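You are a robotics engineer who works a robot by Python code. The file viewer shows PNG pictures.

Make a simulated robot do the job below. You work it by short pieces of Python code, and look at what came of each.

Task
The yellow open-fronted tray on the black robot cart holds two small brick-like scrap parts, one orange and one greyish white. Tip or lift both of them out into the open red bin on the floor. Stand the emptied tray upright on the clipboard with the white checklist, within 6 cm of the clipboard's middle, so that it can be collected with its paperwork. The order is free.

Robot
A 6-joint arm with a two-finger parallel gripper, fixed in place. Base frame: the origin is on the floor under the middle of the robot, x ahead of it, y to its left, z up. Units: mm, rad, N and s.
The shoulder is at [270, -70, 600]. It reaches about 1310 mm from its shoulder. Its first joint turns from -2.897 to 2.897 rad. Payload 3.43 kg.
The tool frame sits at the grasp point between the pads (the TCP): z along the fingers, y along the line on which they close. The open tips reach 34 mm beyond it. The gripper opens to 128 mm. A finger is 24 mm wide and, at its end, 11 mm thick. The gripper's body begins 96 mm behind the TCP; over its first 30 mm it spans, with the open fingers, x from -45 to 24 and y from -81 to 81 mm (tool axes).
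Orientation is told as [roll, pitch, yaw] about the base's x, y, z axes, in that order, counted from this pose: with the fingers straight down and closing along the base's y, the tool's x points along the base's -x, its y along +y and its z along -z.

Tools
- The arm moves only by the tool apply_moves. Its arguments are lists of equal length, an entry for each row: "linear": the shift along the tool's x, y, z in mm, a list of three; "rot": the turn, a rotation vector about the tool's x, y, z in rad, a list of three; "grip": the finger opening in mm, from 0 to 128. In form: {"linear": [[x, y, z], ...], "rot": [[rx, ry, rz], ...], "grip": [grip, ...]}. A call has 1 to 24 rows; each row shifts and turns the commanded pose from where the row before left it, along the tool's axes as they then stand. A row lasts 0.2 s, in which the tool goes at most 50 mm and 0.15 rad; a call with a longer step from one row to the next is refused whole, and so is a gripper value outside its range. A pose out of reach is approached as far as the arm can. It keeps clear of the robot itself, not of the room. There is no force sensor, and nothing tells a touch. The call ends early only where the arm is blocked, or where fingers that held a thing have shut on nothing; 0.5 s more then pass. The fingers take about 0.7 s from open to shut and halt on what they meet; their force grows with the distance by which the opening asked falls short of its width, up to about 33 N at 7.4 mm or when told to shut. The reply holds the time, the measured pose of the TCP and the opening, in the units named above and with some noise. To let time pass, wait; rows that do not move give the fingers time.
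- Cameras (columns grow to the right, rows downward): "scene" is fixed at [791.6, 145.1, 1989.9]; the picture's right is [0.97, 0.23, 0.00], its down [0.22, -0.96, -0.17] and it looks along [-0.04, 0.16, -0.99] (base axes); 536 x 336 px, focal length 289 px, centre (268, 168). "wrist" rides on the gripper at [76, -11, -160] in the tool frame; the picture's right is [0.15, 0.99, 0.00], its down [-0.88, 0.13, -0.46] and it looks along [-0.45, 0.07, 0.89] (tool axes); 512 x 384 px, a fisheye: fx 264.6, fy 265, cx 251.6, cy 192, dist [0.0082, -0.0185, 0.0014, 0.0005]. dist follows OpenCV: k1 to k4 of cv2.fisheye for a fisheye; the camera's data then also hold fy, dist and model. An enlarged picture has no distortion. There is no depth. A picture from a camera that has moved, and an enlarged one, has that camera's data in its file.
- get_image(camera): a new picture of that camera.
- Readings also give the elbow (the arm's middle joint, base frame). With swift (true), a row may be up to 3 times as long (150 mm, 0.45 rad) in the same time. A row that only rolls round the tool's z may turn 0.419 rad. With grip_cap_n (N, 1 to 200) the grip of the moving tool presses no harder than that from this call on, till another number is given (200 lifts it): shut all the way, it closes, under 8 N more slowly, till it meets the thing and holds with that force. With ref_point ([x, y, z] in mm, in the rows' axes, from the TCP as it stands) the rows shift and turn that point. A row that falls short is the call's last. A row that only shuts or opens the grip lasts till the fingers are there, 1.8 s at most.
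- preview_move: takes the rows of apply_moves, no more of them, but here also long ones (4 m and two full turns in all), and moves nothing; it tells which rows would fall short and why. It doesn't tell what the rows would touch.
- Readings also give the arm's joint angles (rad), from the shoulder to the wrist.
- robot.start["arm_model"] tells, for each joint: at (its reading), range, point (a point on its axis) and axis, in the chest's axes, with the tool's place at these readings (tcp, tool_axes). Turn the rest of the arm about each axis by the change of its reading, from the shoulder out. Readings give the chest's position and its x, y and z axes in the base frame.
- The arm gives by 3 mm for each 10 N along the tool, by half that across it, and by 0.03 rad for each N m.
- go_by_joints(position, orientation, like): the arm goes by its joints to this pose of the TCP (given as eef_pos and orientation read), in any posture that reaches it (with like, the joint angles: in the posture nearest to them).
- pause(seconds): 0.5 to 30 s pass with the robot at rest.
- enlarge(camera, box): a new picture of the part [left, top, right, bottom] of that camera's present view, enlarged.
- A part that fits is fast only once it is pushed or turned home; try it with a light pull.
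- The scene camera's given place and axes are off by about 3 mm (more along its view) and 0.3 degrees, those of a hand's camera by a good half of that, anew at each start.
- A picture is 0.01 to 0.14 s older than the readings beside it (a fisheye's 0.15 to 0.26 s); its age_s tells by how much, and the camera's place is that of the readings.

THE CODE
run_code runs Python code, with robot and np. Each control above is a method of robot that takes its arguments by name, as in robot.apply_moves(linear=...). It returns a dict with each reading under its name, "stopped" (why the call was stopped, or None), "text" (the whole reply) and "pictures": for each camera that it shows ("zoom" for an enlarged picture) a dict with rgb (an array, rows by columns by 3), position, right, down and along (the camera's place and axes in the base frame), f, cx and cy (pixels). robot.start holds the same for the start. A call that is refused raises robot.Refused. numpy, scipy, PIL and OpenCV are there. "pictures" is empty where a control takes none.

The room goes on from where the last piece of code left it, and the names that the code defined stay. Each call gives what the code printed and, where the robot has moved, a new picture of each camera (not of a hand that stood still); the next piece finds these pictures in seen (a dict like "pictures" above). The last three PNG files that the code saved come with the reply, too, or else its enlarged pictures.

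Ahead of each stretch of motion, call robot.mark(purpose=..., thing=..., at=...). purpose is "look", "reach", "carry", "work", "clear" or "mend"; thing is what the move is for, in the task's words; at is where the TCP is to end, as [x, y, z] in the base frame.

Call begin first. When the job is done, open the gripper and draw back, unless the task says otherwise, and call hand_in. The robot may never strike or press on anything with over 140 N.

Request:
begin()

```text
The code runs in /workdir/runs/start0.
clock: 0.0
eef_pos: [981.8, -202.6, 927.2]
orientation: [0.003, 0.002, -0.001]
width: 128.1
joint angles: [0.183, 0.342, 0.0, 1.204, 0.0, 1.593, -0.183]
elbow: [503.3, -112.6, 1124.3]
chest position: [270.3, -0.5, 597.8]
chest axes: [[1.0, 0.0, -0.0019], [0.0, 1.0, 0.0011], [0.0019, -0.0011, 1.0]]
at 0 s; pictures: scene, wrist
```

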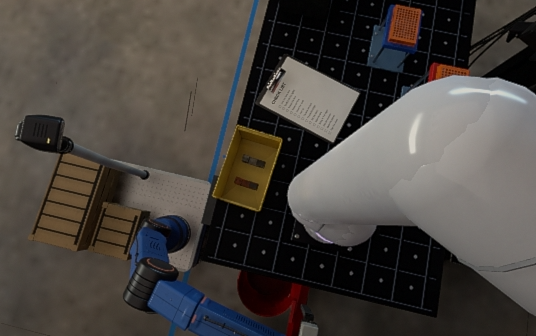

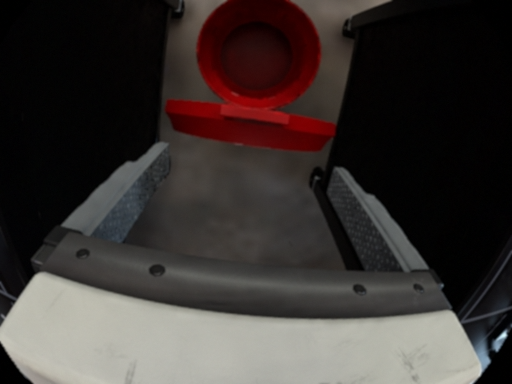

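```python
from PIL import Image
import cv2, json
s=robot.start
print({k:v for k,v in s.items() if k not in('pictures',)})
for k,p in s['pictures'].items():
    print(k,{a:b for a,b in p.items() if a!='rgb'})
Image.fromarray(s['pictures']['scene']['rgb']).resize((1608,1008),Image.LANCZOS).save('scene0.png')
z1=robot.enlarge(camera='scene',box=[200,115,300,220])['pictures']['zoom']
print({a:b for a,b in z1.items() if a!='rgb'}, z1['rgb'].shape)
Image.fromarray(z1['rgb']).save('z1.png')
z2=robot.enlarge(camera='scene',box=[245,45,370,150])['pictures']['zoom']
Image.fromarray(z2['rgb']).save('z2.png')
```

```text
{'stopped': None, 'text': 'clock: 0.0\neef_pos: [981.8, -202.6, 927.2]\norientation: [0.003, 0.002, -0.001]\nwidth: 128.1\njoint angles: [0.183, 0.342, 0.0, 1.204, 0.0, 1.593, -0.183]\nelbow: [503.3, -112.6, 1124.3]\nchest position: [270.3, -0.5, 597.8]\nchest axes: [[1.0, 0.0, -0.0019], [0.0, 1.0, 0.0011], [0.0019, -0.0011, 1.0]]', 'clock': 0.0, 'eef_pos': [981.8, -202.6, 927.2], 'orientation': [0.003, 0.002, -0.001], 'width': 128.1, 'joint angles': [0.183, 0.342, 0.0, 1.204, 0.0, 1.593, -0.183], 'elbow': [503.3, -112.6, 1124.3], 'chest position': [270.3, -0.5, 597.8], 'chest axes': [[1.0, 0.0, -0.0019], [0.0, 1.0, 0.0011], [0.0019, -0.0011, 1.0]], 'arm_model': {'at': [0.18343, 0.34278, 0.0, 1.20445, 0.0, 1.59331, -0.18343], 'range': [[-2.86234, 2.86234], [-1.46608, 2.05949], [0.0, 0.0], [0.03491, 2.56563], [-2.86234, 2.86234], [-2.00713, 2.00713], [-3.00197, 3.00197]], 'point': [[-0.8, -69.5, -163.2], [-1.2, -69.4, 1.8], [55.3, -79.7, 163.6], [228.6, -111.6, 526.3], [380.8, -139.8, 575.1], [706.7, -200.3, 583.6], [706.9, -200.4, 513.6]], 'axis': [[0.0019, -0.0011, -1.0], [0.1824, 0.9832, -0.0007], [0.0, 0.0, 0.0], [0.1824, 0.9832, -0.0007], [0.9829, -0.1823, 0.0256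], [0.1824, 0.9832, -0.0006], [0.0028, -0.0012, -1.0]], 'slides': [False, False, False, False, False, False, False], 'tcp': [707.4, -200.6, 332.6], 'tool_axes': [[-1.0, 0.0, -0.0028], [0.0001, 1.0, -0.0012], [0.0028, -0.0012, -1.0]]}}
scene {'position': array([ 791.6,  145.1, 1989.9]), 'right': array([0.9738, 0.2273, 0.    ]), 'down': array([ 0.2241, -0.9603, -0.166 ]), 'along': array([-0.0377,  0.1616, -0.9861]), 'f': 288.6, 'cx': 268.0, 'cy': 168.0, 'age_s': 0.082}
wrist {'position': array([ 903.8, -214.1, 1085.1]), 'right': array([-0.1483,  0.9889,  0.0017]), 'down': array([0.881 , 0.1312, 0.4546]), 'along': array([ 0.4493,  0.0688, -0.8907]), 'f': 264.6, 'cx': 251.6, 'cy': 192.0, 'fy': 265.0, 'dist': array([ 0.0082, -0.0185,  0.0014,  0.0005]), 'model': 'fisheye', 'age_s': 0.201}
{'position': array([ 791.6,  145.1, 1989.9]), 'right': array([0.9738, 0.2273, 0.    ]), 'down': array([ 0.2241, -0.9603, -0.166 ]), 'along': array([-0.0377,  0.1616, -0.9861]), 'f': 923.4, 'cx': 325.6, 'cy': 169.6, 'age_s': 0.082} (336, 536, 3)
at 0 s; pictures: scene0.png, z1.png, z2.png
```

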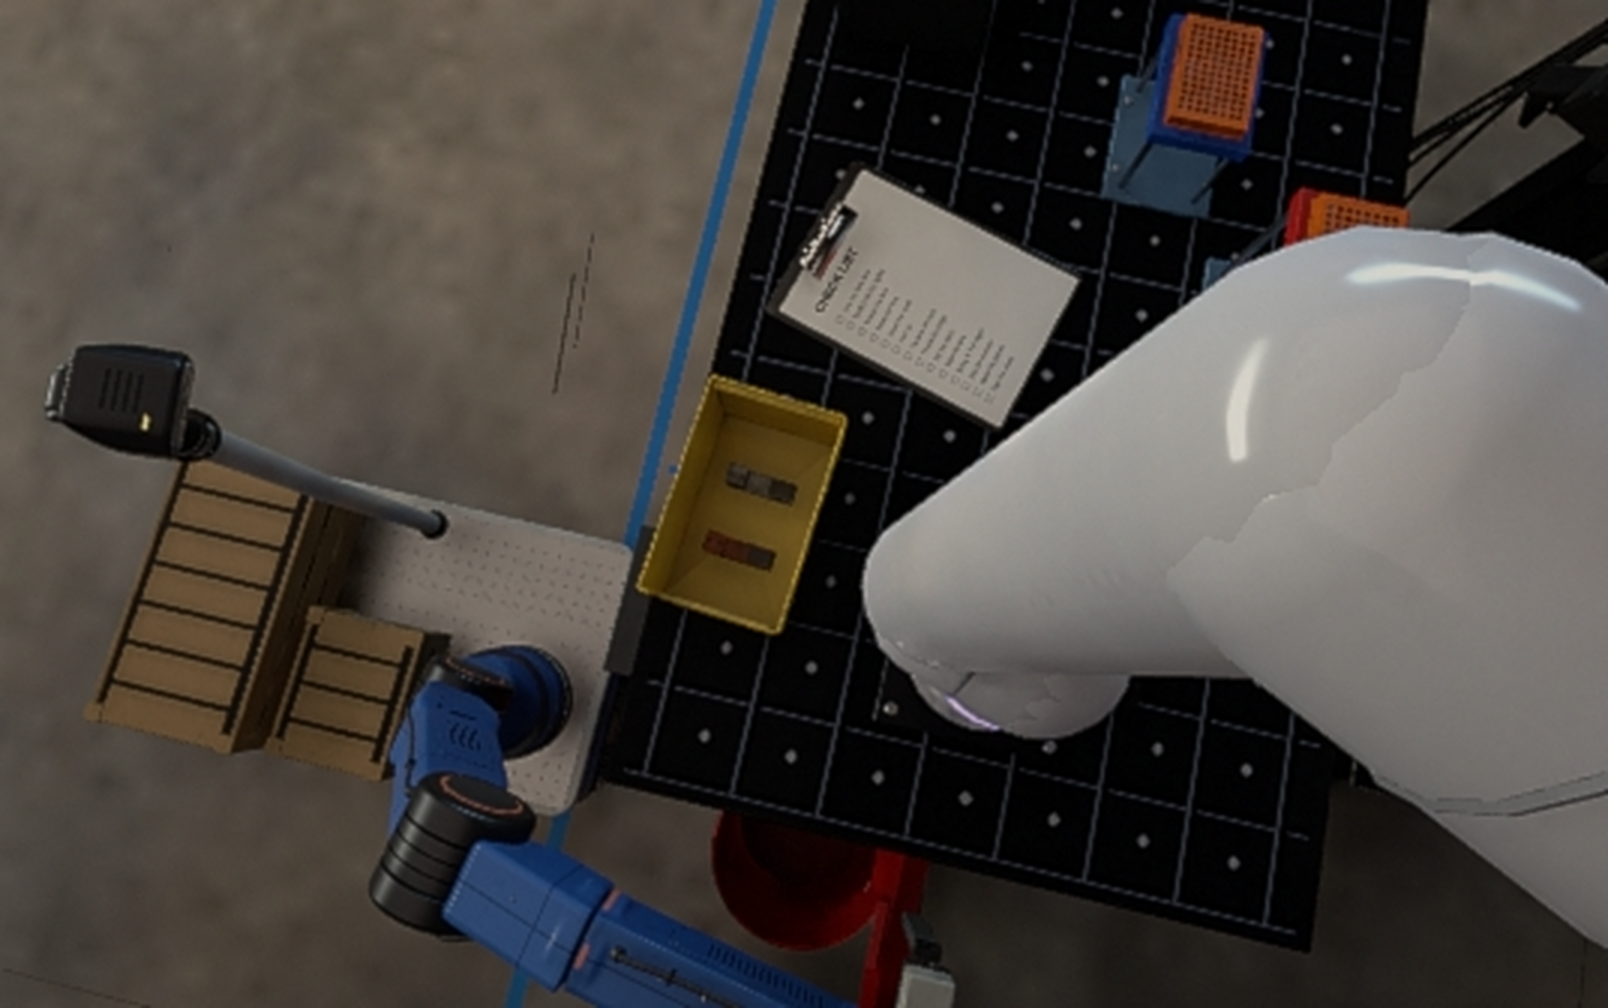

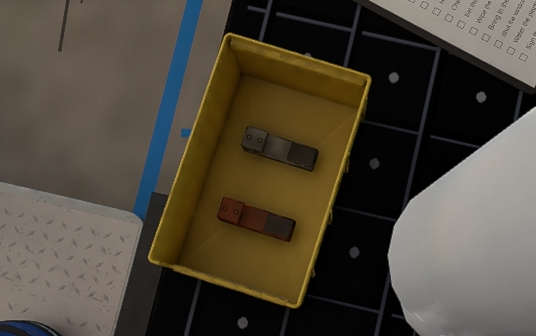

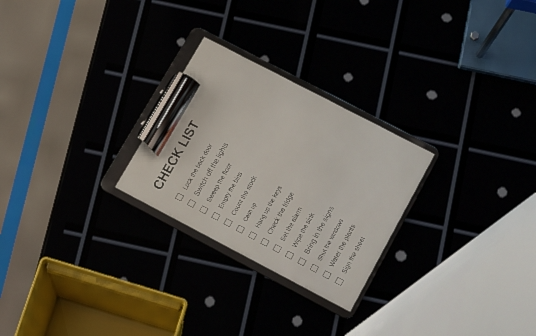

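```python
def gam(a,g=0.5):
    return (255*(a/255.)**g).astype(np.uint8)
def save(a,name,sc=2,g=1.0):
    im=Image.fromarray(gam(a,g)); im.resize((int(im.width*sc),int(im.height*sc)),Image.LANCZOS).save(name)
W0=robot.get_image(camera='wrist')['pictures']['wrist']
S0=robot.get_image(camera='scene')['pictures']['scene']
save(W0['rgb'],'w0.png',3,0.45)
z1=robot.enlarge(camera='scene',box=[205,120,295,176])['pictures']['zoom']
z1b=robot.enlarge(camera='scene',box=[200,160,290,216])['pictures']['zoom']
save(z1['rgb'],'z1.png',2.5,0.6)
save(z1b['rgb'],'z1b.png',2.5,0.6)
for z in (z1,z1b): print({a:b for a,b in z.items() if a in('f','cx','cy')})
```

```text
{'f': 1718.5, 'cx': 375.2, 'cy': 287.1}
{'f': 1718.5, 'cx': 405.0, 'cy': 48.9}
at 0 s; pictures: w0.png, z1.png, z1b.png
```

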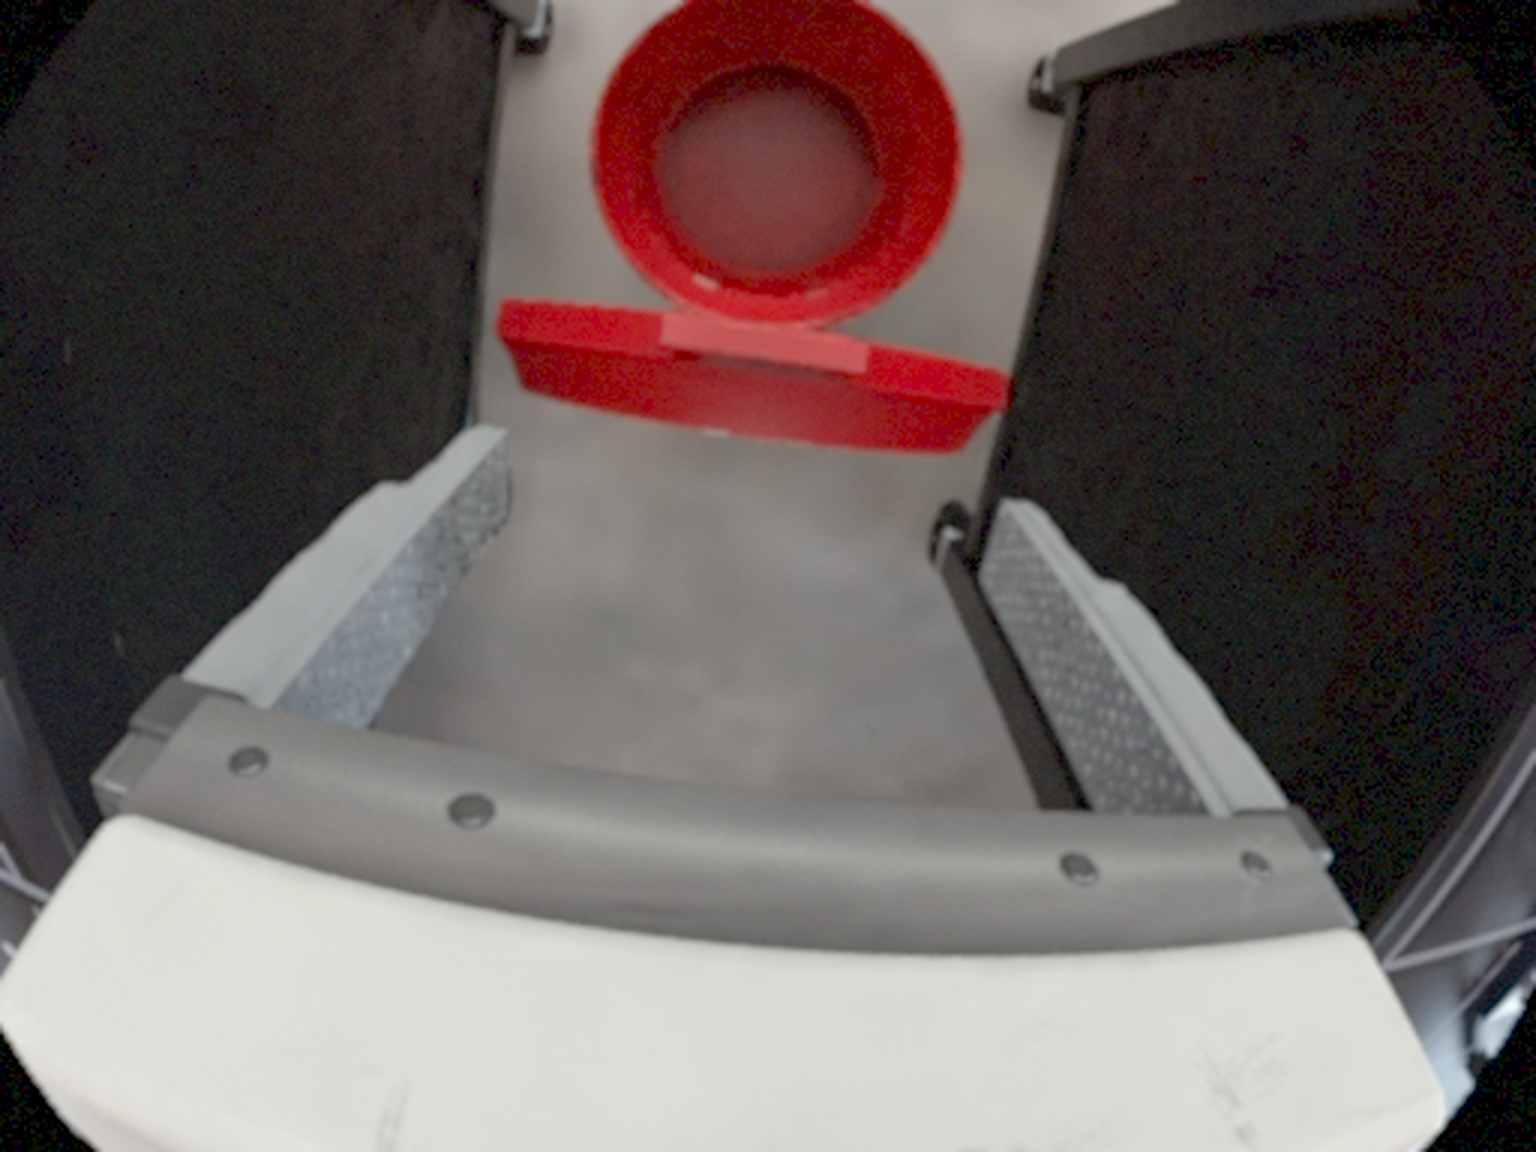

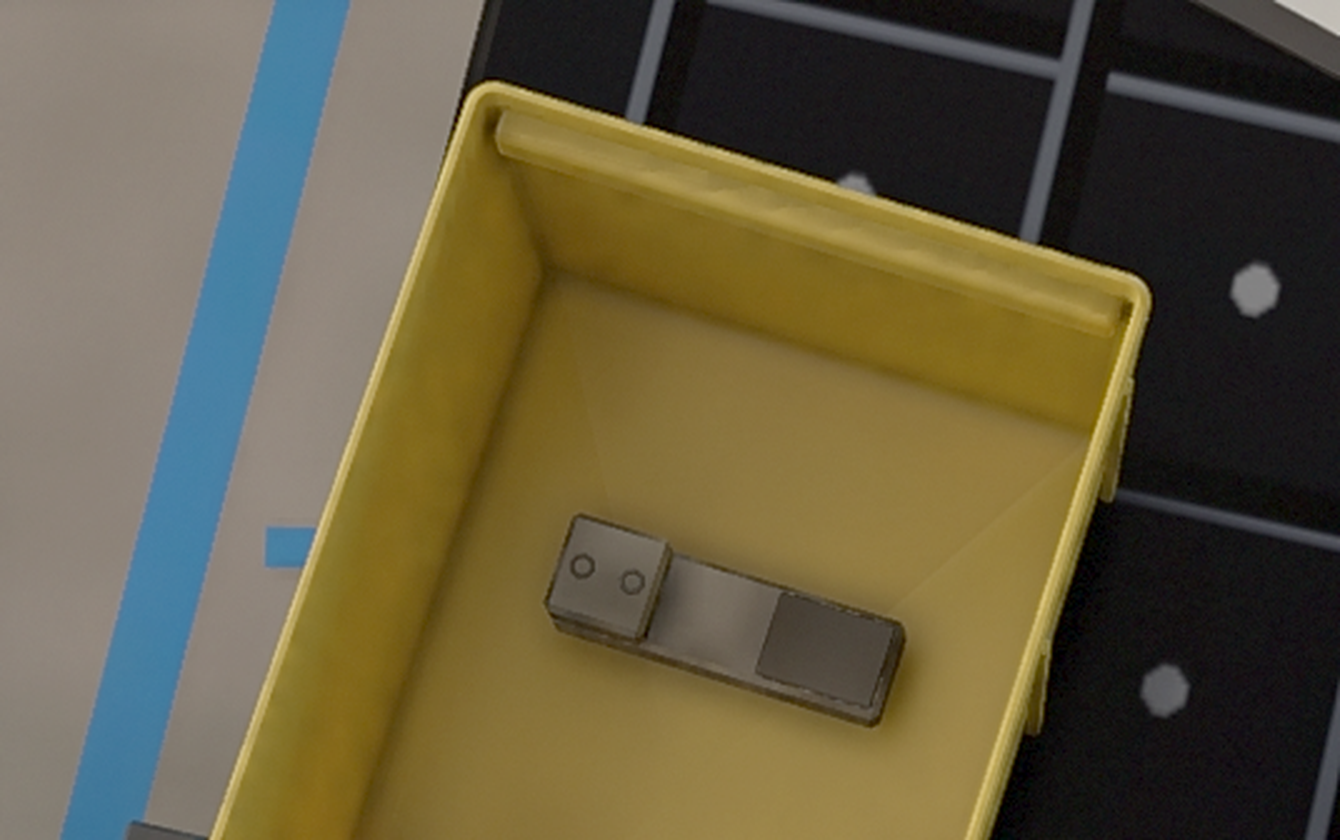

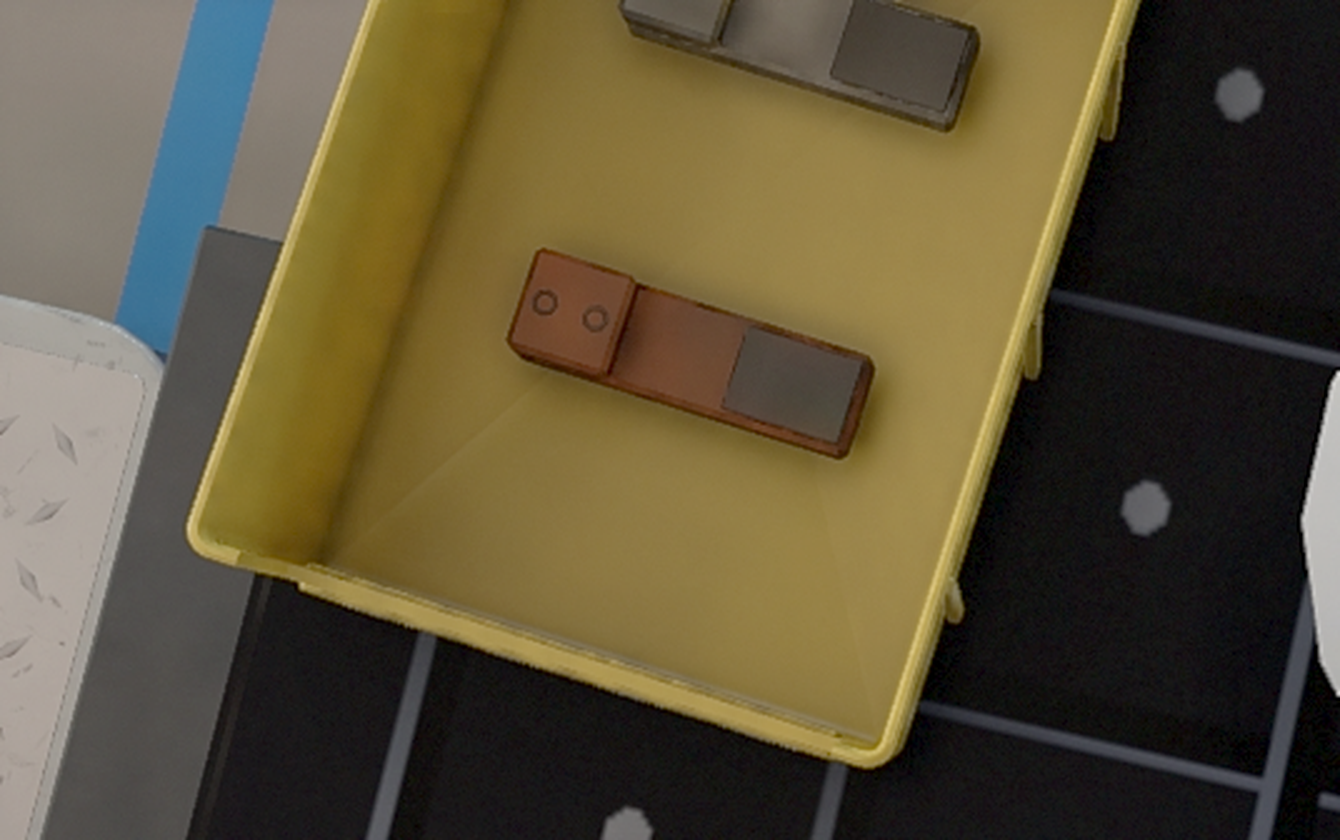

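```python
from scipy.spatial.transform import Rotation as Rot
from scipy.optimize import least_squares
np.set_printoptions(precision=3,suppress=True,linewidth=160)
def ray(p,u,v):
    if p.get('model')=='fisheye':
        K=np.array([[p['f'],0,p['cx']],[0,p['fy'],p['cy']],[0,0,1]])
        xd=(u-p['cx'])/p['f']; yd=(v-p['cy'])/p['fy']; td=np.hypot(xd,yd); t=td; k=p['dist']
        for _ in range(30): t=td/(1+k[0]*t**2+k[1]*t**4+k[2]*t**6+k[3]*t**8)
        c=np.array([np.sin(t)*xd/max(td,1e-9),np.sin(t)*yd/max(td,1e-9),np.cos(t)])
    else:
        c=np.array([(u-p['cx'])/p['f'],(v-p['cy'])/p['f'],1.])
    d=c[0]*np.array(p['right'])+c[1]*np.array(p['down'])+c[2]*np.array(p['along'])
    return np.array(p['position'],float),d/np.linalg.norm(d)
def atz(p,u,v,z):
    o,d=ray(p,u,v); return o+d*(z-o[2])/d[2]
def proj(p,X):
    X=np.atleast_2d(X)-np.array(p['position'])
    c=np.stack([X@p['right'],X@p['down'],X@p['along']],1)
    if p.get('model')=='fisheye':
        r=np.hypot(c[:,0],c[:,1]); t=np.arctan2(r,c[:,2]); k=p['dist']
        td=t*(1+k[0]*t**2+k[1]*t**4+k[2]*t**6+k[3]*t**8)
        return np.stack([p['cx']+p['f']*td*c[:,0]/r,p['cy']+p['fy']*td*c[:,1]/r],1)
    return np.stack([p['cx']+p['f']*c[:,0]/c[:,2],p['cy']+p['f']*c[:,1]/c[:,2]],1)
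def tri(rs):
    A=np.zeros((3,3));b=np.zeros(3)
    for o,d in rs:
        M=np.eye(3)-np.outer(d,d);A+=M;b+=M@o
    X=np.linalg.solve(A,b)
    return X,[float(np.linalg.norm(np.cross(X-o,d))) for o,d in rs]
for z in (700,750,800,850,900,950):
    print(z,'edge',atz(S0,603/3,778/3,z),atz(S0,1308/3,950/3,z),'wrist',atz(W0,1375/3,935/3,z),atz(W0,1530/3,690/3,z))
for z in (200,300,350,400,450):
    print(z,[atz(W0,u/3,v/3,z) for u,v in[(592,160),(962,165),(775,325)]],[atz(S0,u/3,v/3,z) for u,v in[(712,850),(800,949)]])
zb=robot.enlarge(camera='scene',box=[215,250,350,336])['pictures']['zoom']
save(zb['rgb'],'zb.png',2.5,0.5)
zw=robot.enlarge(camera='wrist',box=[400,200,512,384])['pictures']['zoom']
save(zw['rgb'],'zw.png',2,0.5)
zc=robot.enlarge(camera='scene',box=[260,140,420,280])['pictures']['zoom']
save(zc['rgb'],'zc.png',2.5,0.6)
```

```text
700 edge [552.094 -97.168 700.   ] [1567.517  -96.56   700.   ] wrist [1450.095  588.505  700.   ] [1109.701  572.394  700.   ]
750 edge [561.378 -87.777 750.   ] [1537.441  -87.192  750.   ] wrist [1379.166  484.298  750.   ] [1082.968  470.279  750.   ]
800 edge [570.661 -78.386 800.   ] [1507.364  -77.825  800.   ] wrist [1308.237  380.09   800.   ] [1056.234  368.163  800.   ]
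850 edge [579.945 -68.995 850.   ] [1477.287  -68.457  850.   ] wrist [1237.308  275.883  850.   ] [1029.501  266.047  850.   ]
900 edge [589.229 -59.604 900.   ] [1447.211  -59.09   900.   ] wrist [1166.379  171.676  900.   ] [1002.767  163.932  900.   ]
950 edge [598.513 -50.213 950.   ] [1417.134  -49.723  950.   ] wrist [1095.45    67.468  950.   ] [976.034  61.816 950.   ]
200 [array([ 878.782, -393.883,  200.   ]), array([820.922,   3.073, 200.   ]), array([1038.173, -169.817,  200.   ])] [array([ 703.811, -273.817,  200.   ]), array([ 913.524, -411.24 ,  200.   ])]
300 [array([ 881.609, -373.571,  300.   ]), array([830.286, -21.464, 300.   ]), array([1022.991, -174.82 ,  300.   ])] [array([ 708.716, -250.413,  300.   ]), array([ 906.713, -380.158,  300.   ])]
350 [array([ 883.022, -363.415,  350.   ]), array([834.968, -33.732, 350.   ]), array([1015.4  , -177.322,  350.   ])] [array([ 711.168, -238.71 ,  350.   ]), array([ 903.307, -364.617,  350.   ])]
400 [array([ 884.435, -353.259,  400.   ]), array([839.65, -46.  , 400.  ]), array([1007.81 , -179.823,  400.   ])] [array([ 713.62 , -227.008,  400.   ]), array([ 899.901, -349.076,  400.   ])]
450 [array([ 885.848, -343.103,  450.   ]), array([844.331, -58.268, 450.   ]), array([1000.219, -182.325,  450.   ])] [array([ 716.073, -215.306,  450.   ]), array([ 896.495, -333.535,  450.   ])]
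at 0 s; pictures: zb.png, zw.png, zc.png
```

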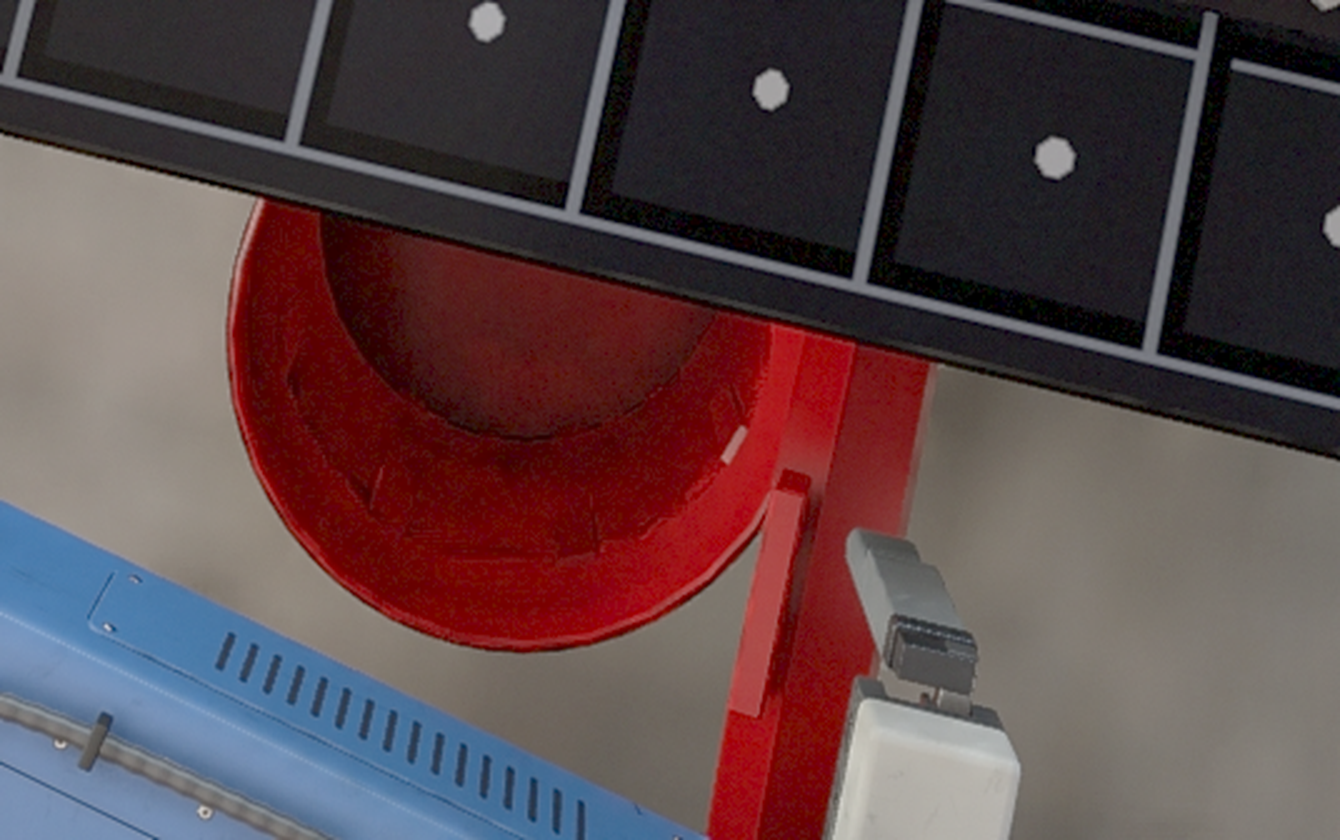

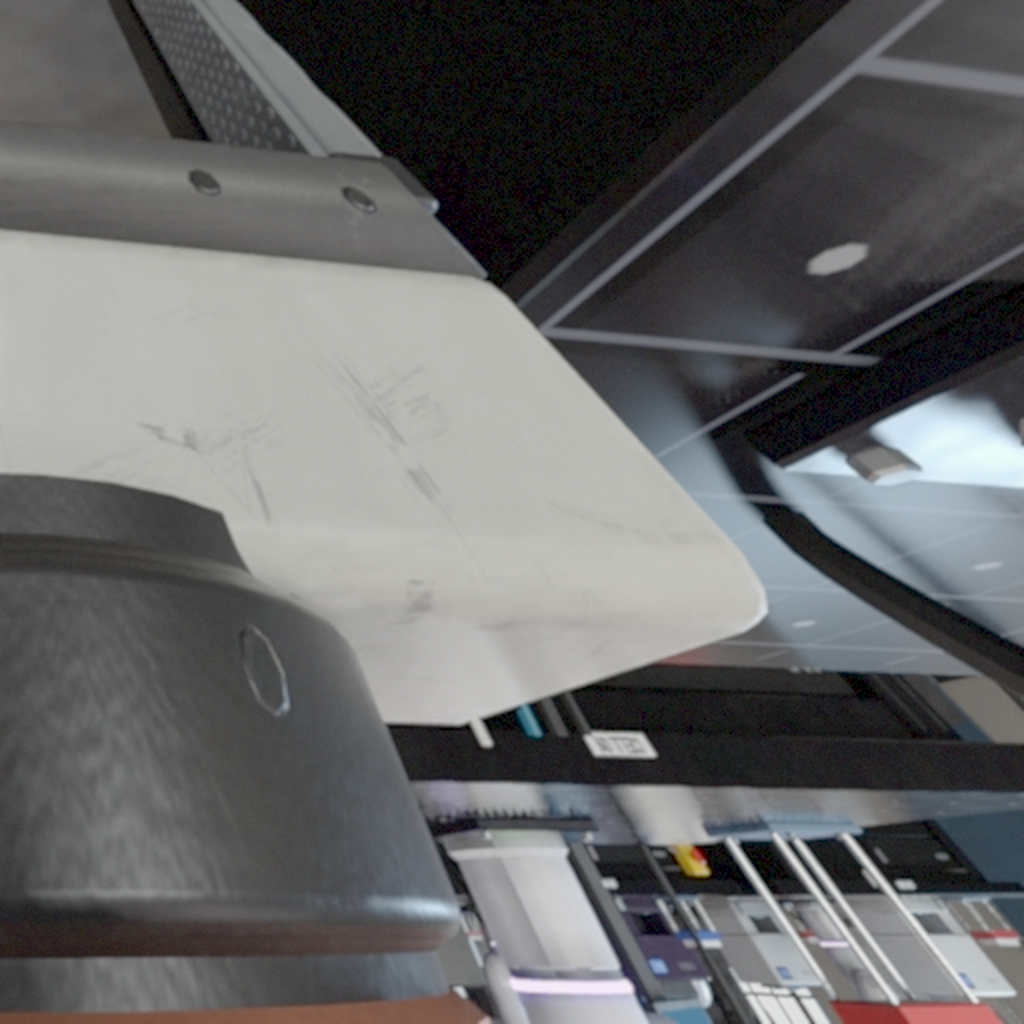

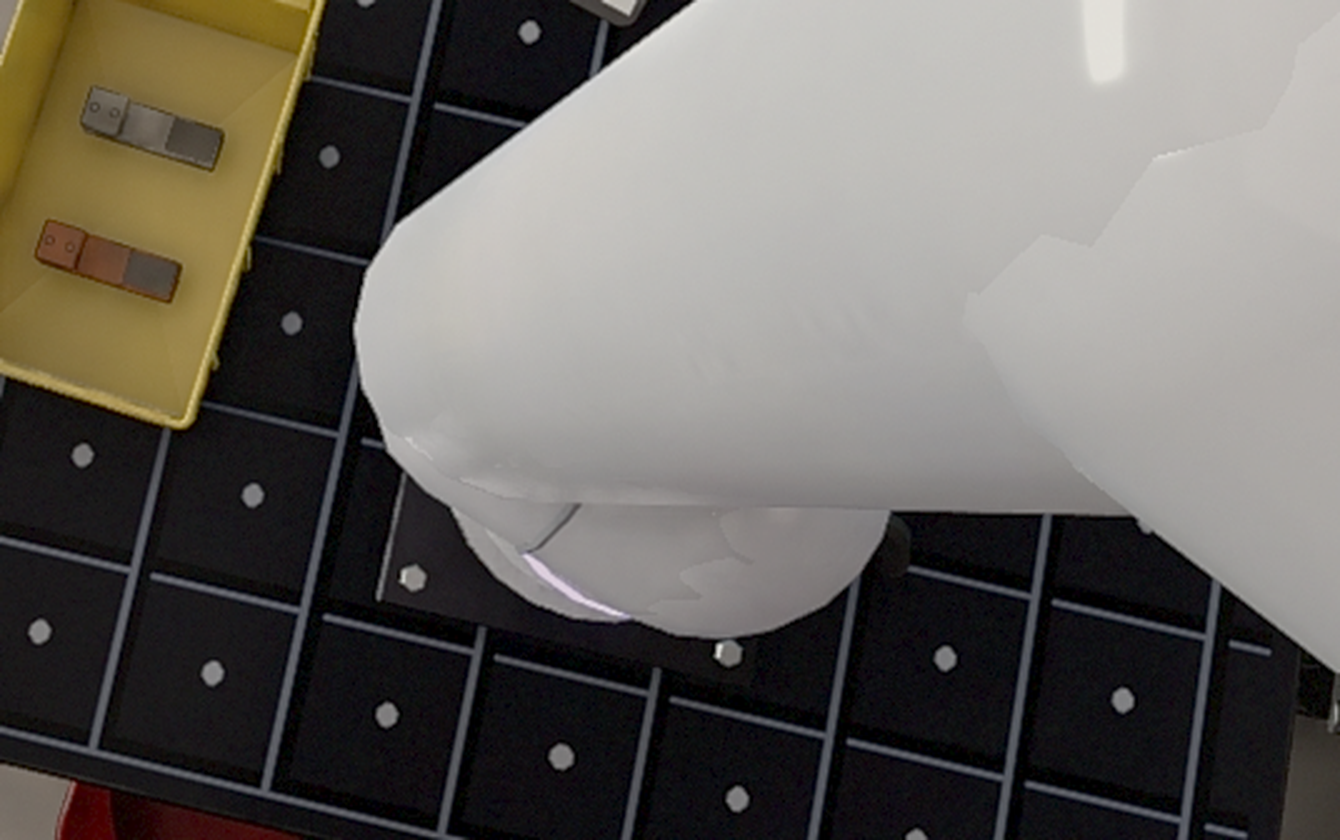

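```python
print({a:b for a,b in zw.items() if a!='rgb'},zw['rgb'].shape)
for a in [(728,652),(412,578)]:
    print(tri([ray(zc,a[0]/2.5,a[1]/2.5),ray(zw,885/2,465/2)]))
for a in [(737,798),(561,757),(386,714)]:
    print(tri([ray(zc,a[0]/2.5,a[1]/2.5),ray(zw,838/2,258/2)]))
zw2=robot.enlarge(camera='wrist',box=[420,0,512,250])['pictures']['zoom']
save(zw2['rgb'],'zw2.png',2,0.5)
print({a:b for a,b in zw2.items() if a!='rgb'},zw2['rgb'].shape)
zw3=robot.enlarge(camera='wrist',box=[0,0,100,300])['pictures']['zoom']
save(zw3['rgb'],'zw3.png',2,0.5)
print({a:b for a,b in zw3.items() if a!='rgb'},zw3['rgb'].shape)
```

```text
{'position': array([ 903.8, -214.1, 1085.1]), 'right': array([-0.148,  0.989,  0.002]), 'down': array([0.881, 0.131, 0.455]), 'along': array([ 0.449,  0.069, -0.891]), 'f': 242.5, 'cx': -8.4, 'cy': -8.4, 'age_s': 0.201} (512, 512, 3)
(array([1071.901,  106.243, 1017.136]), [3.002980396774146, 3.00298039677386])
(array([ 966.677,   71.454, 1022.217]), [75.29169071725305, 75.29169071725312])
(array([1046.193,   43.519, 1010.398]), [48.27543426799995, 48.2754342679997])
(array([ 996.391,   30.093, 1004.009]), [3.5129641020295437, 3.5129641020295796])
(array([ 942.731,   16.307, 1006.356]), [42.75509543276639, 42.755095432766204])
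{'position': array([ 903.8, -214.1, 1085.1]), 'right': array([-0.148,  0.989,  0.002]), 'down': array([0.881, 0.131, 0.455]), 'along': array([ 0.449,  0.069, -0.891]), 'f': 205.2, 'cx': 71.9, 'cy': 439.7, 'age_s': 0.201} (512, 512, 3)
{'position': array([ 903.8, -214.1, 1085.1]), 'right': array([-0.148,  0.989,  0.002]), 'down': array([0.881, 0.131, 0.455]), 'along': array([ 0.449,  0.069, -0.891]), 'f': 181.3, 'cx': 388.6, 'cy': 388.6, 'age_s': 0.201} (512, 512, 3)
at 0 s; pictures: zw2.png, zw3.png
```

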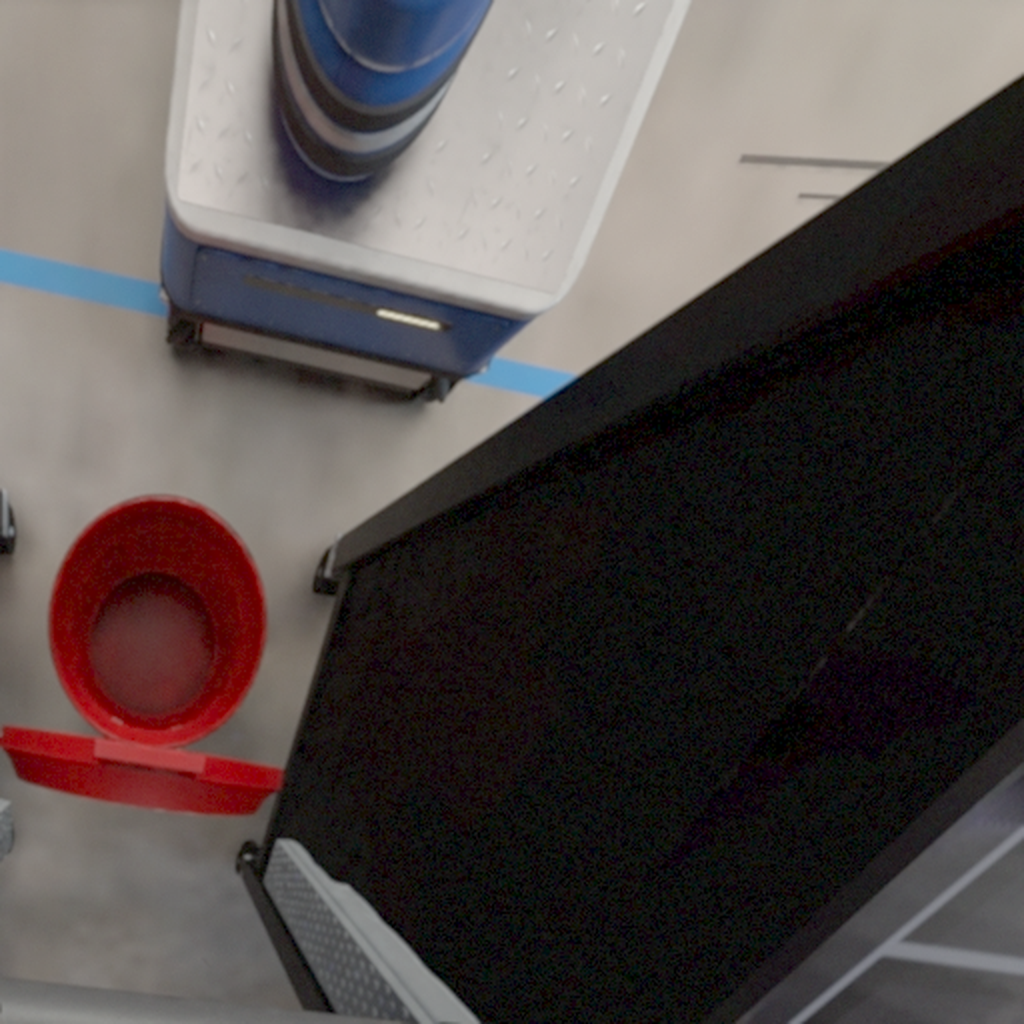

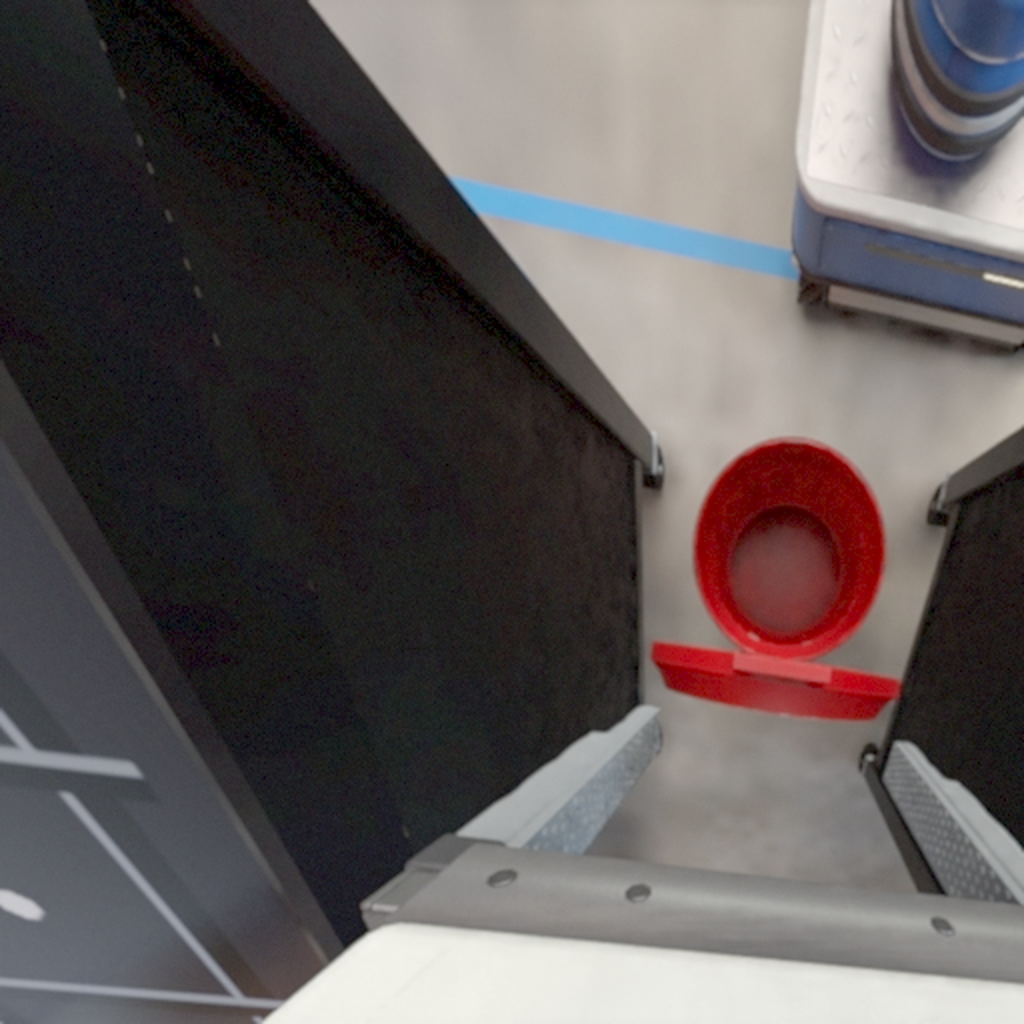

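```python
ZT=1004
print('edge',atz(S0,603/3,778/3,ZT),atz(S0,1308/3,950/3,ZT),atz(S0,805/3,0,ZT))
print('edge wrist',atz(zw2,1024/2,765/2,ZT),atz(zw2,735/2,1024/2,ZT))
print('other cart',atz(zw3,0,430/2,ZT),atz(zw3,325/2,960/2,ZT))
print('dots',[atz(zc,u/2.5,v/2.5,ZT) for u,v in [(737,798),(561,757),(386,714),(212,673),(40,631),(82,455)]])
print('clip',[atz(z2,u,v,ZT+4) for u,v in [(196,26),(440,150),(349,319),(99,188)]])
print('tray floor',[atz(z1,u/2.5,v/2.5,ZT+3) for u,v in [(545,268),(1085,432)]],atz(z1b,320/2.5,560/2.5,ZT+3))
for h in (80,100,120,140):
    print(h,[atz(z1,u/2.5,v/2.5,ZT+h) for u,v in [(478,78),(1155,280)]],[atz(z1b,u/2.5,v/2.5,ZT+h) for u,v in [(182,548),(890,775)]])
print('grey',[atz(z1,u/2.5,v/2.5,ZT+20) for u,v in [(577,514),(546,604),(907,622),(878,718)]])
print('orange',[atz(z1b,u/2.5,v/2.5,ZT+20) for u,v in [(538,248),(507,342),(875,358),(845,455)]])
for z in (350,400,420,450,480):
    P=np.array([atz(zw3,u/2,v/2,z) for u,v in [(695,545),(795,438),(885,545),(790,661),(725,466),(860,472)]])
    Q=np.array([atz(zb,u/2.5,v/2.5,z) for u,v in [(257,200),(226,335),(290,537),(520,653),(700,595),(400,628)]])
    def circ(P):
        A=np.c_[2*P[:,:2],np.ones(len(P))];s=np.linalg.lstsq(A,(P[:,:2]**2).sum(1),rcond=None)[0];return s[:2],np.sqrt(s[2]+s[:2]@s[:2])
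    print(z,circ(P),circ(Q))
print('lid',tri([ray(zb,795/2.5,490/2.5),ray(zw3,831/2,676/2)]),tri([ray(zb,745/2.5,712/2.5),ray(zw3,734/2,661/2)]))
for z in (1004,1150,1300,1400,1500,1600,1700):
    print(z,[atz(S0,u/3,v/3,z) for u,v in [(862,580),(885,530),(1000,430),(1230,270),(915,680)]])
```

```text
edge [ 608.54   -40.071 1004.   ] [1384.651  -39.606 1004.   ] [ 606.463  944.127 1004.   ]
edge wrist [ 894.653  -41.852 1004.   ] [ 964.627  -42.607 1004.   ]
other cart [ 899.139 -346.85  1004.   ] [1035.585 -348.32  1004.   ]
dots [array([1097.334,   29.848, 1004.   ]), array([ 999.853,   29.068, 1004.   ]), array([ 901.942,   29.438, 1004.   ]), array([ 804.032,   28.901, 1004.   ]), array([ 706.318,   29.13 , 1004.   ]), array([ 705.718,  127.518, 1004.   ])]
clip [array([ 717.379,  739.865, 1008.   ]), array([1018.622,  654.007, 1008.   ]), array([ 956.058,  438.082, 1008.   ]), array([ 654.504,  522.626, 1008.   ])]
tray floor [array([ 639.163,  389.968, 1007.   ]), array([ 772.159,  380.224, 1007.   ])] [ 623.216  171.672 1007.   ]
80 [array([ 626.383,  409.186, 1084.   ]), array([ 780.993,  398.336, 1084.   ])] [array([ 607.505,  165.428, 1084.   ]), array([ 763.457,  153.355, 1084.   ])]
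100 [array([ 630.031,  403.356, 1104.   ]), array([ 781.227,  392.745, 1104.   ])] [array([ 611.57,  164.98, 1104.  ]), array([ 764.079,  153.173, 1104.   ])]
120 [array([ 633.678,  397.526, 1124.   ]), array([ 781.461,  387.154, 1124.   ])] [array([ 615.634,  164.531, 1124.   ]), array([ 764.7  ,  152.991, 1124.   ])]
140 [array([ 637.326,  391.695, 1144.   ]), array([ 781.696,  381.563, 1144.   ])] [array([ 619.698,  164.082, 1144.   ]), array([ 765.321,  152.808, 1144.   ])]
grey [array([ 663.087,  330.773, 1024.   ]), array([ 661.248,  308.709, 1024.   ]), array([ 742.714,  323.416, 1024.   ]), array([ 741.364,  300.224, 1024.   ])]
orange [array([ 656.415,  250.747, 1024.   ]), array([ 654.847,  228.364, 1024.   ]), array([ 736.697,  243.737, 1024.   ]), array([ 735.22 ,  220.869, 1024.   ])]
350 (array([ 854.492, -198.508]), np.float64(165.8742036278811)) (array([ 871.125, -206.756]), np.float64(164.7596227844736))
400 (array([ 857.846, -199.568]), np.float64(154.59177922114145)) (array([ 868.7  , -196.028]), np.float64(159.7361572443135))
420 (array([ 859.188, -199.992]), np.float64(150.07880945844428)) (array([ 867.73 , -191.737]), np.float64(157.72677102825412))
450 (array([ 861.2  , -200.629]), np.float64(143.3093548144054)) (array([ 866.275, -185.3  ]), np.float64(154.71269170416872))
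480 (array([ 863.212, -201.265]), np.float64(136.53990017035747)) (array([ 864.821, -178.864]), np.float64(151.69861238008133))
lid (array([ 969.847, -154.815,  746.614]), [5.6136369549095395, 5.613636954909608]) (array([ 970.035, -245.16 ,  739.695]), [4.68201890598528, 4.682018905985083])
1004 [array([ 838.11 ,  236.266, 1004.   ]), array([ 851.419,  298.321, 1004.   ]), array([ 957.55 ,  444.481, 1004.   ]), array([1190.545,  703.371, 1004.   ]), array([ 919.884,  140.78 , 1004.   ])]
1150 [array([ 831.222,  222.765, 1150.   ]), array([ 842.561,  275.631, 1150.   ]), array([ 932.975,  400.146, 1150.   ]), array([1131.466,  620.698, 1150.   ]), array([ 900.887,  141.42 , 1150.   ])]
1300 [array([ 824.146,  208.895, 1300.   ]), array([ 833.459,  252.319, 1300.   ]), array([ 907.726,  354.597, 1300.   ]), array([1070.769,  535.759, 1300.   ]), array([ 881.369,  142.077, 1300.   ])]
1400 [array([ 819.428,  199.648, 1400.   ]), array([ 827.392,  236.778, 1400.   ]), array([ 890.894,  324.23 , 1400.   ]), array([1030.304,  479.134, 1400.   ]), array([ 868.357,  142.515, 1400.   ])]
1500 [array([ 814.711,  190.401, 1500.   ]), array([ 821.324,  221.237, 1500.   ]), array([ 874.061,  293.864, 1500.   ]), array([ 989.839,  422.508, 1500.   ]), array([ 855.345,  142.953, 1500.   ])]
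1600 [array([ 809.993,  181.154, 1600.   ]), array([ 815.257,  205.695, 1600.   ]), array([ 857.229,  263.498, 1600.   ]), array([ 949.373,  365.883, 1600.   ]), array([ 842.333,  143.391, 1600.   ])]
1700 [array([ 805.276,  171.907, 1700.   ]), array([ 809.19 ,  190.154, 1700.   ]), array([ 840.397,  233.132, 1700.   ]), array([ 908.908,  309.257, 1700.   ]), array([ 829.322,  143.83 , 1700.   ])]
at 0 s; pictures: none, as the robot has not moved
```

```python
from scipy.interpolate import PchipInterpolator, BSpline
from scipy.spatial.transform import Slerp
R0=np.diag([-1.,1,-1])
def RPY(o): return Rot.from_euler('xyz',o).as_matrix()@R0
def toRPY(R): return Rot.from_matrix(R@R0.T).as_euler('xyz')
cmd={'p':np.array(s['eef_pos']),'R':RPY([0.001,0.0,0]),'g':128.}
def rounded(P,rad):
    P=[np.array(p,float) for p in P]; out=[P[0]]
    if np.isscalar(rad): rad=[rad]*(len(P)-2)
    for i in range(1,len(P)-1):
        a,b,c=P[i-1],P[i],P[i+1]; la,lc=np.linalg.norm(a-b),np.linalg.norm(c-b)
        ra=min(rad[i-1],la*(0.98 if i==1 else .5)); rc=min(rad[i-1],lc*(0.98 if i==len(P)-2 else .5))
        A=b+(a-b)/la*ra; C=b+(c-b)/lc*rc
        for t in np.linspace(0,1,30): out.append((1-t)**2*A+2*t*(1-t)*b+t*t*C)
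    out.append(P[-1]); return np.array(out)
def sm(x): x=np.clip(x,0,1); return x*x*(3-2*x)
def plan(way,R=None,g=None,step=42,rad=80,rspan=(0,1),gspan=(0,1),ramp=(2,3),n=None,start=None):
    c=start or cmd
    D=rounded([c['p']]+list(way),rad); L=np.r_[0,np.cumsum(np.linalg.norm(np.diff(D,axis=0),axis=1))]
    R=c['R'] if R is None else R; g=c['g'] if g is None else g
    rv=Rot.from_matrix(c['R'].T@R).as_rotvec()
    n=n or 1
    while True:
        k=np.arange(n); w=np.minimum(1,np.minimum((k+1)/(ramp[0]+1),(n-k)/(ramp[1]+1))); u=np.r_[0,np.cumsum(w)]/w.sum()
        ur=sm((u-rspan[0])/(rspan[1]-rspan[0]))
        if np.diff(u).max()*L[-1]<=step and np.diff(ur).max()*np.linalg.norm(rv)<=0.145: break
        n+=1
    ps=np.stack([np.interp(u*L[-1],L,D[:,i]) for i in range(3)],1)
    Rs=[c['R']@Rot.from_rotvec(rv*x).as_matrix() for x in ur]
    gs=c['g']+(g-c['g'])*np.clip((u-gspan[0])/(gspan[1]-gspan[0]),0,1)
    return ps,Rs,gs
def rows(pl):
    ps,Rs,gs=pl
    return dict(linear=[(Rs[i].T@(ps[i+1]-ps[i])).round(3).tolist() for i in range(len(ps)-1)],
      rot=[Rot.from_matrix(Rs[i].T@Rs[i+1]).as_rotvec().round(5).tolist() for i in range(len(ps)-1)],
      grip=[round(float(x),1) for x in gs[1:]])
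def run(pl,**kw):
    r=rows(pl); n=len(r['grip'])
    for a in range(0,n,24):
        b=min(n,a+24)
        out=robot.apply_moves(**{k:v[a:b] for k,v in r.items()},**kw)
        cmd.update(p=pl[0][b].copy(),R=pl[1][b].copy(),g=float(pl[2][b]))
        if out['stopped']: print('STOPPED',out['stopped']); break
    print(out['text']); print('cmd',cmd['p'],toRPY(cmd['R']),'rows',n)
    return out
def prev(pl):
    r=rows(pl); print(len(r['grip']),robot.preview_move(**r)['text'])
pl=plan([(880,-195,1130),(715,-90,1200),(702,90,1205)],R=RPY([0,0,-0.06]),g=70,rad=120,step=46)
print(pl[0]); prev(pl)
za=robot.enlarge(camera='scene',box=[100,200,340,336])['pictures']['zoom']
save(za['rgb'],'za.png',2.5,0.6)
print(proj(za,s['elbow'])*2.5)
```

```text
[[ 981.8   -202.6    927.2  ]
 [ 975.312 -202.116  940.125]
 [ 962.336 -201.147  965.975]
 [ 942.872 -199.694 1004.75 ]
 [ 922.911 -197.746 1043.239]
 [ 899.727 -192.464 1079.511]
 [ 872.724 -182.826 1112.029]
 [ 842.159 -168.461 1139.192]
 [ 808.952 -149.637 1159.721]
 [ 775.534 -126.198 1174.312]
 [ 747.369  -95.531 1186.223]
 [ 726.487  -58.616 1195.011]
 [ 713.269  -17.708 1200.521]
 [ 706.741   25.083 1203.174]
 [ 704.344   57.539 1204.098]
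 [ 702.781   79.18  1204.699]
 [ 702.      90.    1205.   ]]
16 would fall short: row 9, 11, 16 (row 9: joint 5 at its end (1 is at the shoulder); short by 22.0 mm and 0.017 rad; no clear posture reaches the last pose from here; it does with the tool turned by [0.262, -0.017, 0.0] rad about the base axes)
[[273.517 541.475]]
at 0 s; pictures: scene, wrist, za.png
```

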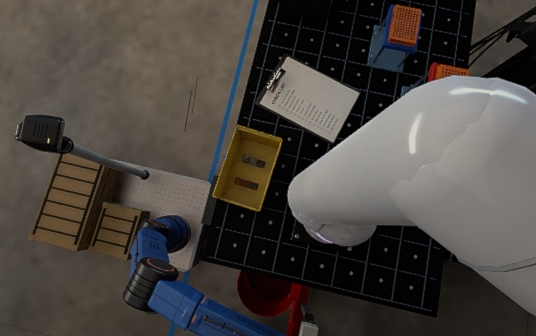

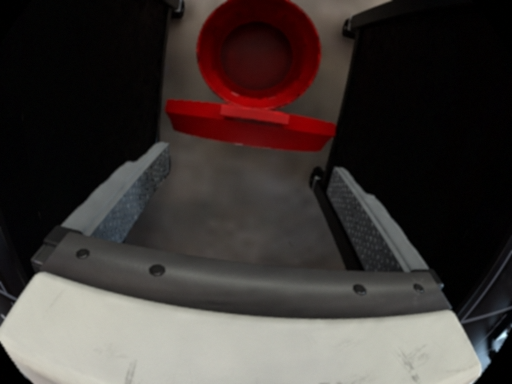

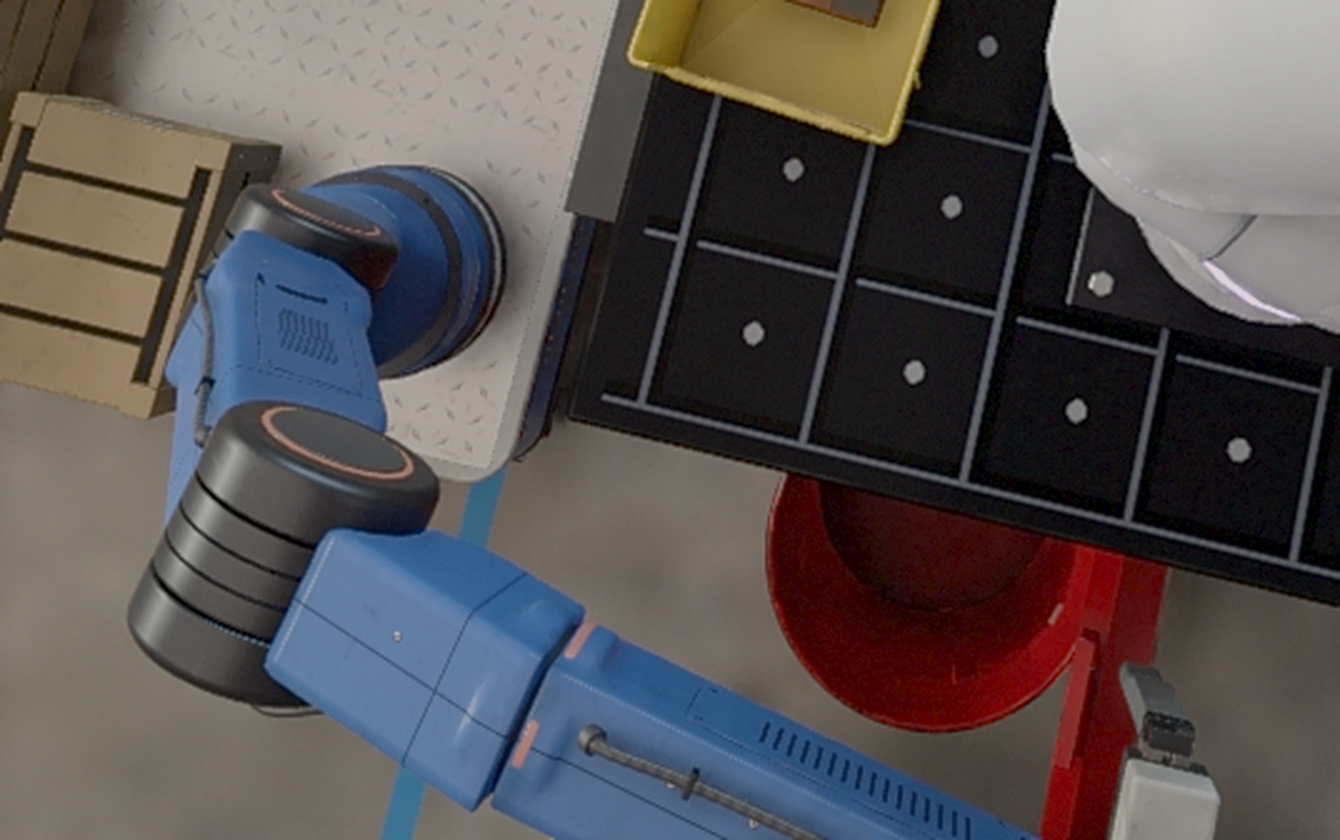

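```python
am=s['arm_model']; CP=np.array(s['chest position']); CA=np.array(s['chest axes']).T
AT=np.array(am['at']); PT=np.array(am['point']); AX=np.array(am['axis']); RG=np.array(am['range'])
def fk(q,full=False):
    R=np.eye(3); t=np.zeros(3); pts=[]
    for i in range(7):
        pts.append(CP+CA@(R@PT[i]+t))
        if i==2: continue
        Ri=Rot.from_rotvec(AX[i]/np.linalg.norm(AX[i])*(q[i]-AT[i])).as_matrix(); ti=PT[i]-Ri@PT[i]
        t=R@ti+t; R=R@Ri
    p=CP+CA@(R@np.array(am['tcp'])+t); Rt=CA@R@np.array(am['tool_axes']).T
    return (p,Rt,np.array(pts)) if full else (p,Rt)
idx=[0,1,3,4,5,6]
def ik(p,R,q0):
    def f(x):
        q=np.zeros(7); q[idx]=x; P,Rt=fk(q)
        return np.r_[P-p,300*Rot.from_matrix(R.T@Rt).as_rotvec()]
    r=least_squares(f,np.array(q0)[idx]); q=np.zeros(7); q[idx]=r.x
    return q,np.linalg.norm(r.fun)
q0=np.array(s['joint angles'])
print(fk(q0))
SH=np.array([270,-70,600.])
def lean(p,t,yaw=0):
    d=np.array([p[0]-270,p[1]+70,0.]); d/=np.linalg.norm(d)
    ax=np.cross([0,0,-1],d)
    return Rot.from_rotvec(ax*t).as_matrix()@RPY([0,0,yaw])
for name,p in [('orange',(696,236,1040)),('orange up',(696,236,1170)),('orange up back',(660,200,1170)),('grey',(702,316,1040)),('grey up',(702,316,1170)),('mid',(702,90,1170)),('wall',(625,280,1090)),('place',(765,610,1090))]:
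    for t in (0,.1,.2,.3,.4,.5,.6,.7,.8):
        q,e=ik(np.array(p),lean(p,t),q0)
        if e<1 and q[5]<1.99: print(name,t,q,round(e,1)); break
```

```text
(array([ 978.298, -201.144,  929.617]), array([[-1.   ,  0.   ,  0.002],
       [ 0.   ,  1.   , -0.   ],
       [-0.002, -0.   , -1.   ]]))
orange 0 [-0.622  0.009  0.     1.407 -0.     1.726  0.622] 0.0
orange up 0.1 [-0.622  0.062  0.     1.061  0.     1.919  0.622] 0.0
orange up back 0.1 [-0.604 -0.031  0.     1.166  0.     1.907  0.604] 0.0
grey 0 [-0.728  0.109  0.     1.29  -0.     1.742  0.728] 0.0
grey up 0.1 [-0.728  0.172  0.     0.921  0.     1.948  0.728] 0.0
mid 0.1 [-0.354 -0.055  0.     1.191  0.     1.906  0.354] 0.0
wall 0 [-0.777 -0.01   0.     1.321 -0.     1.831  0.777] 0.0
place 0.3 [-0.941  0.646  0.     0.356  0.     1.839  0.941] 0.0
at 0 s; pictures: none, as the robot has not moved
```

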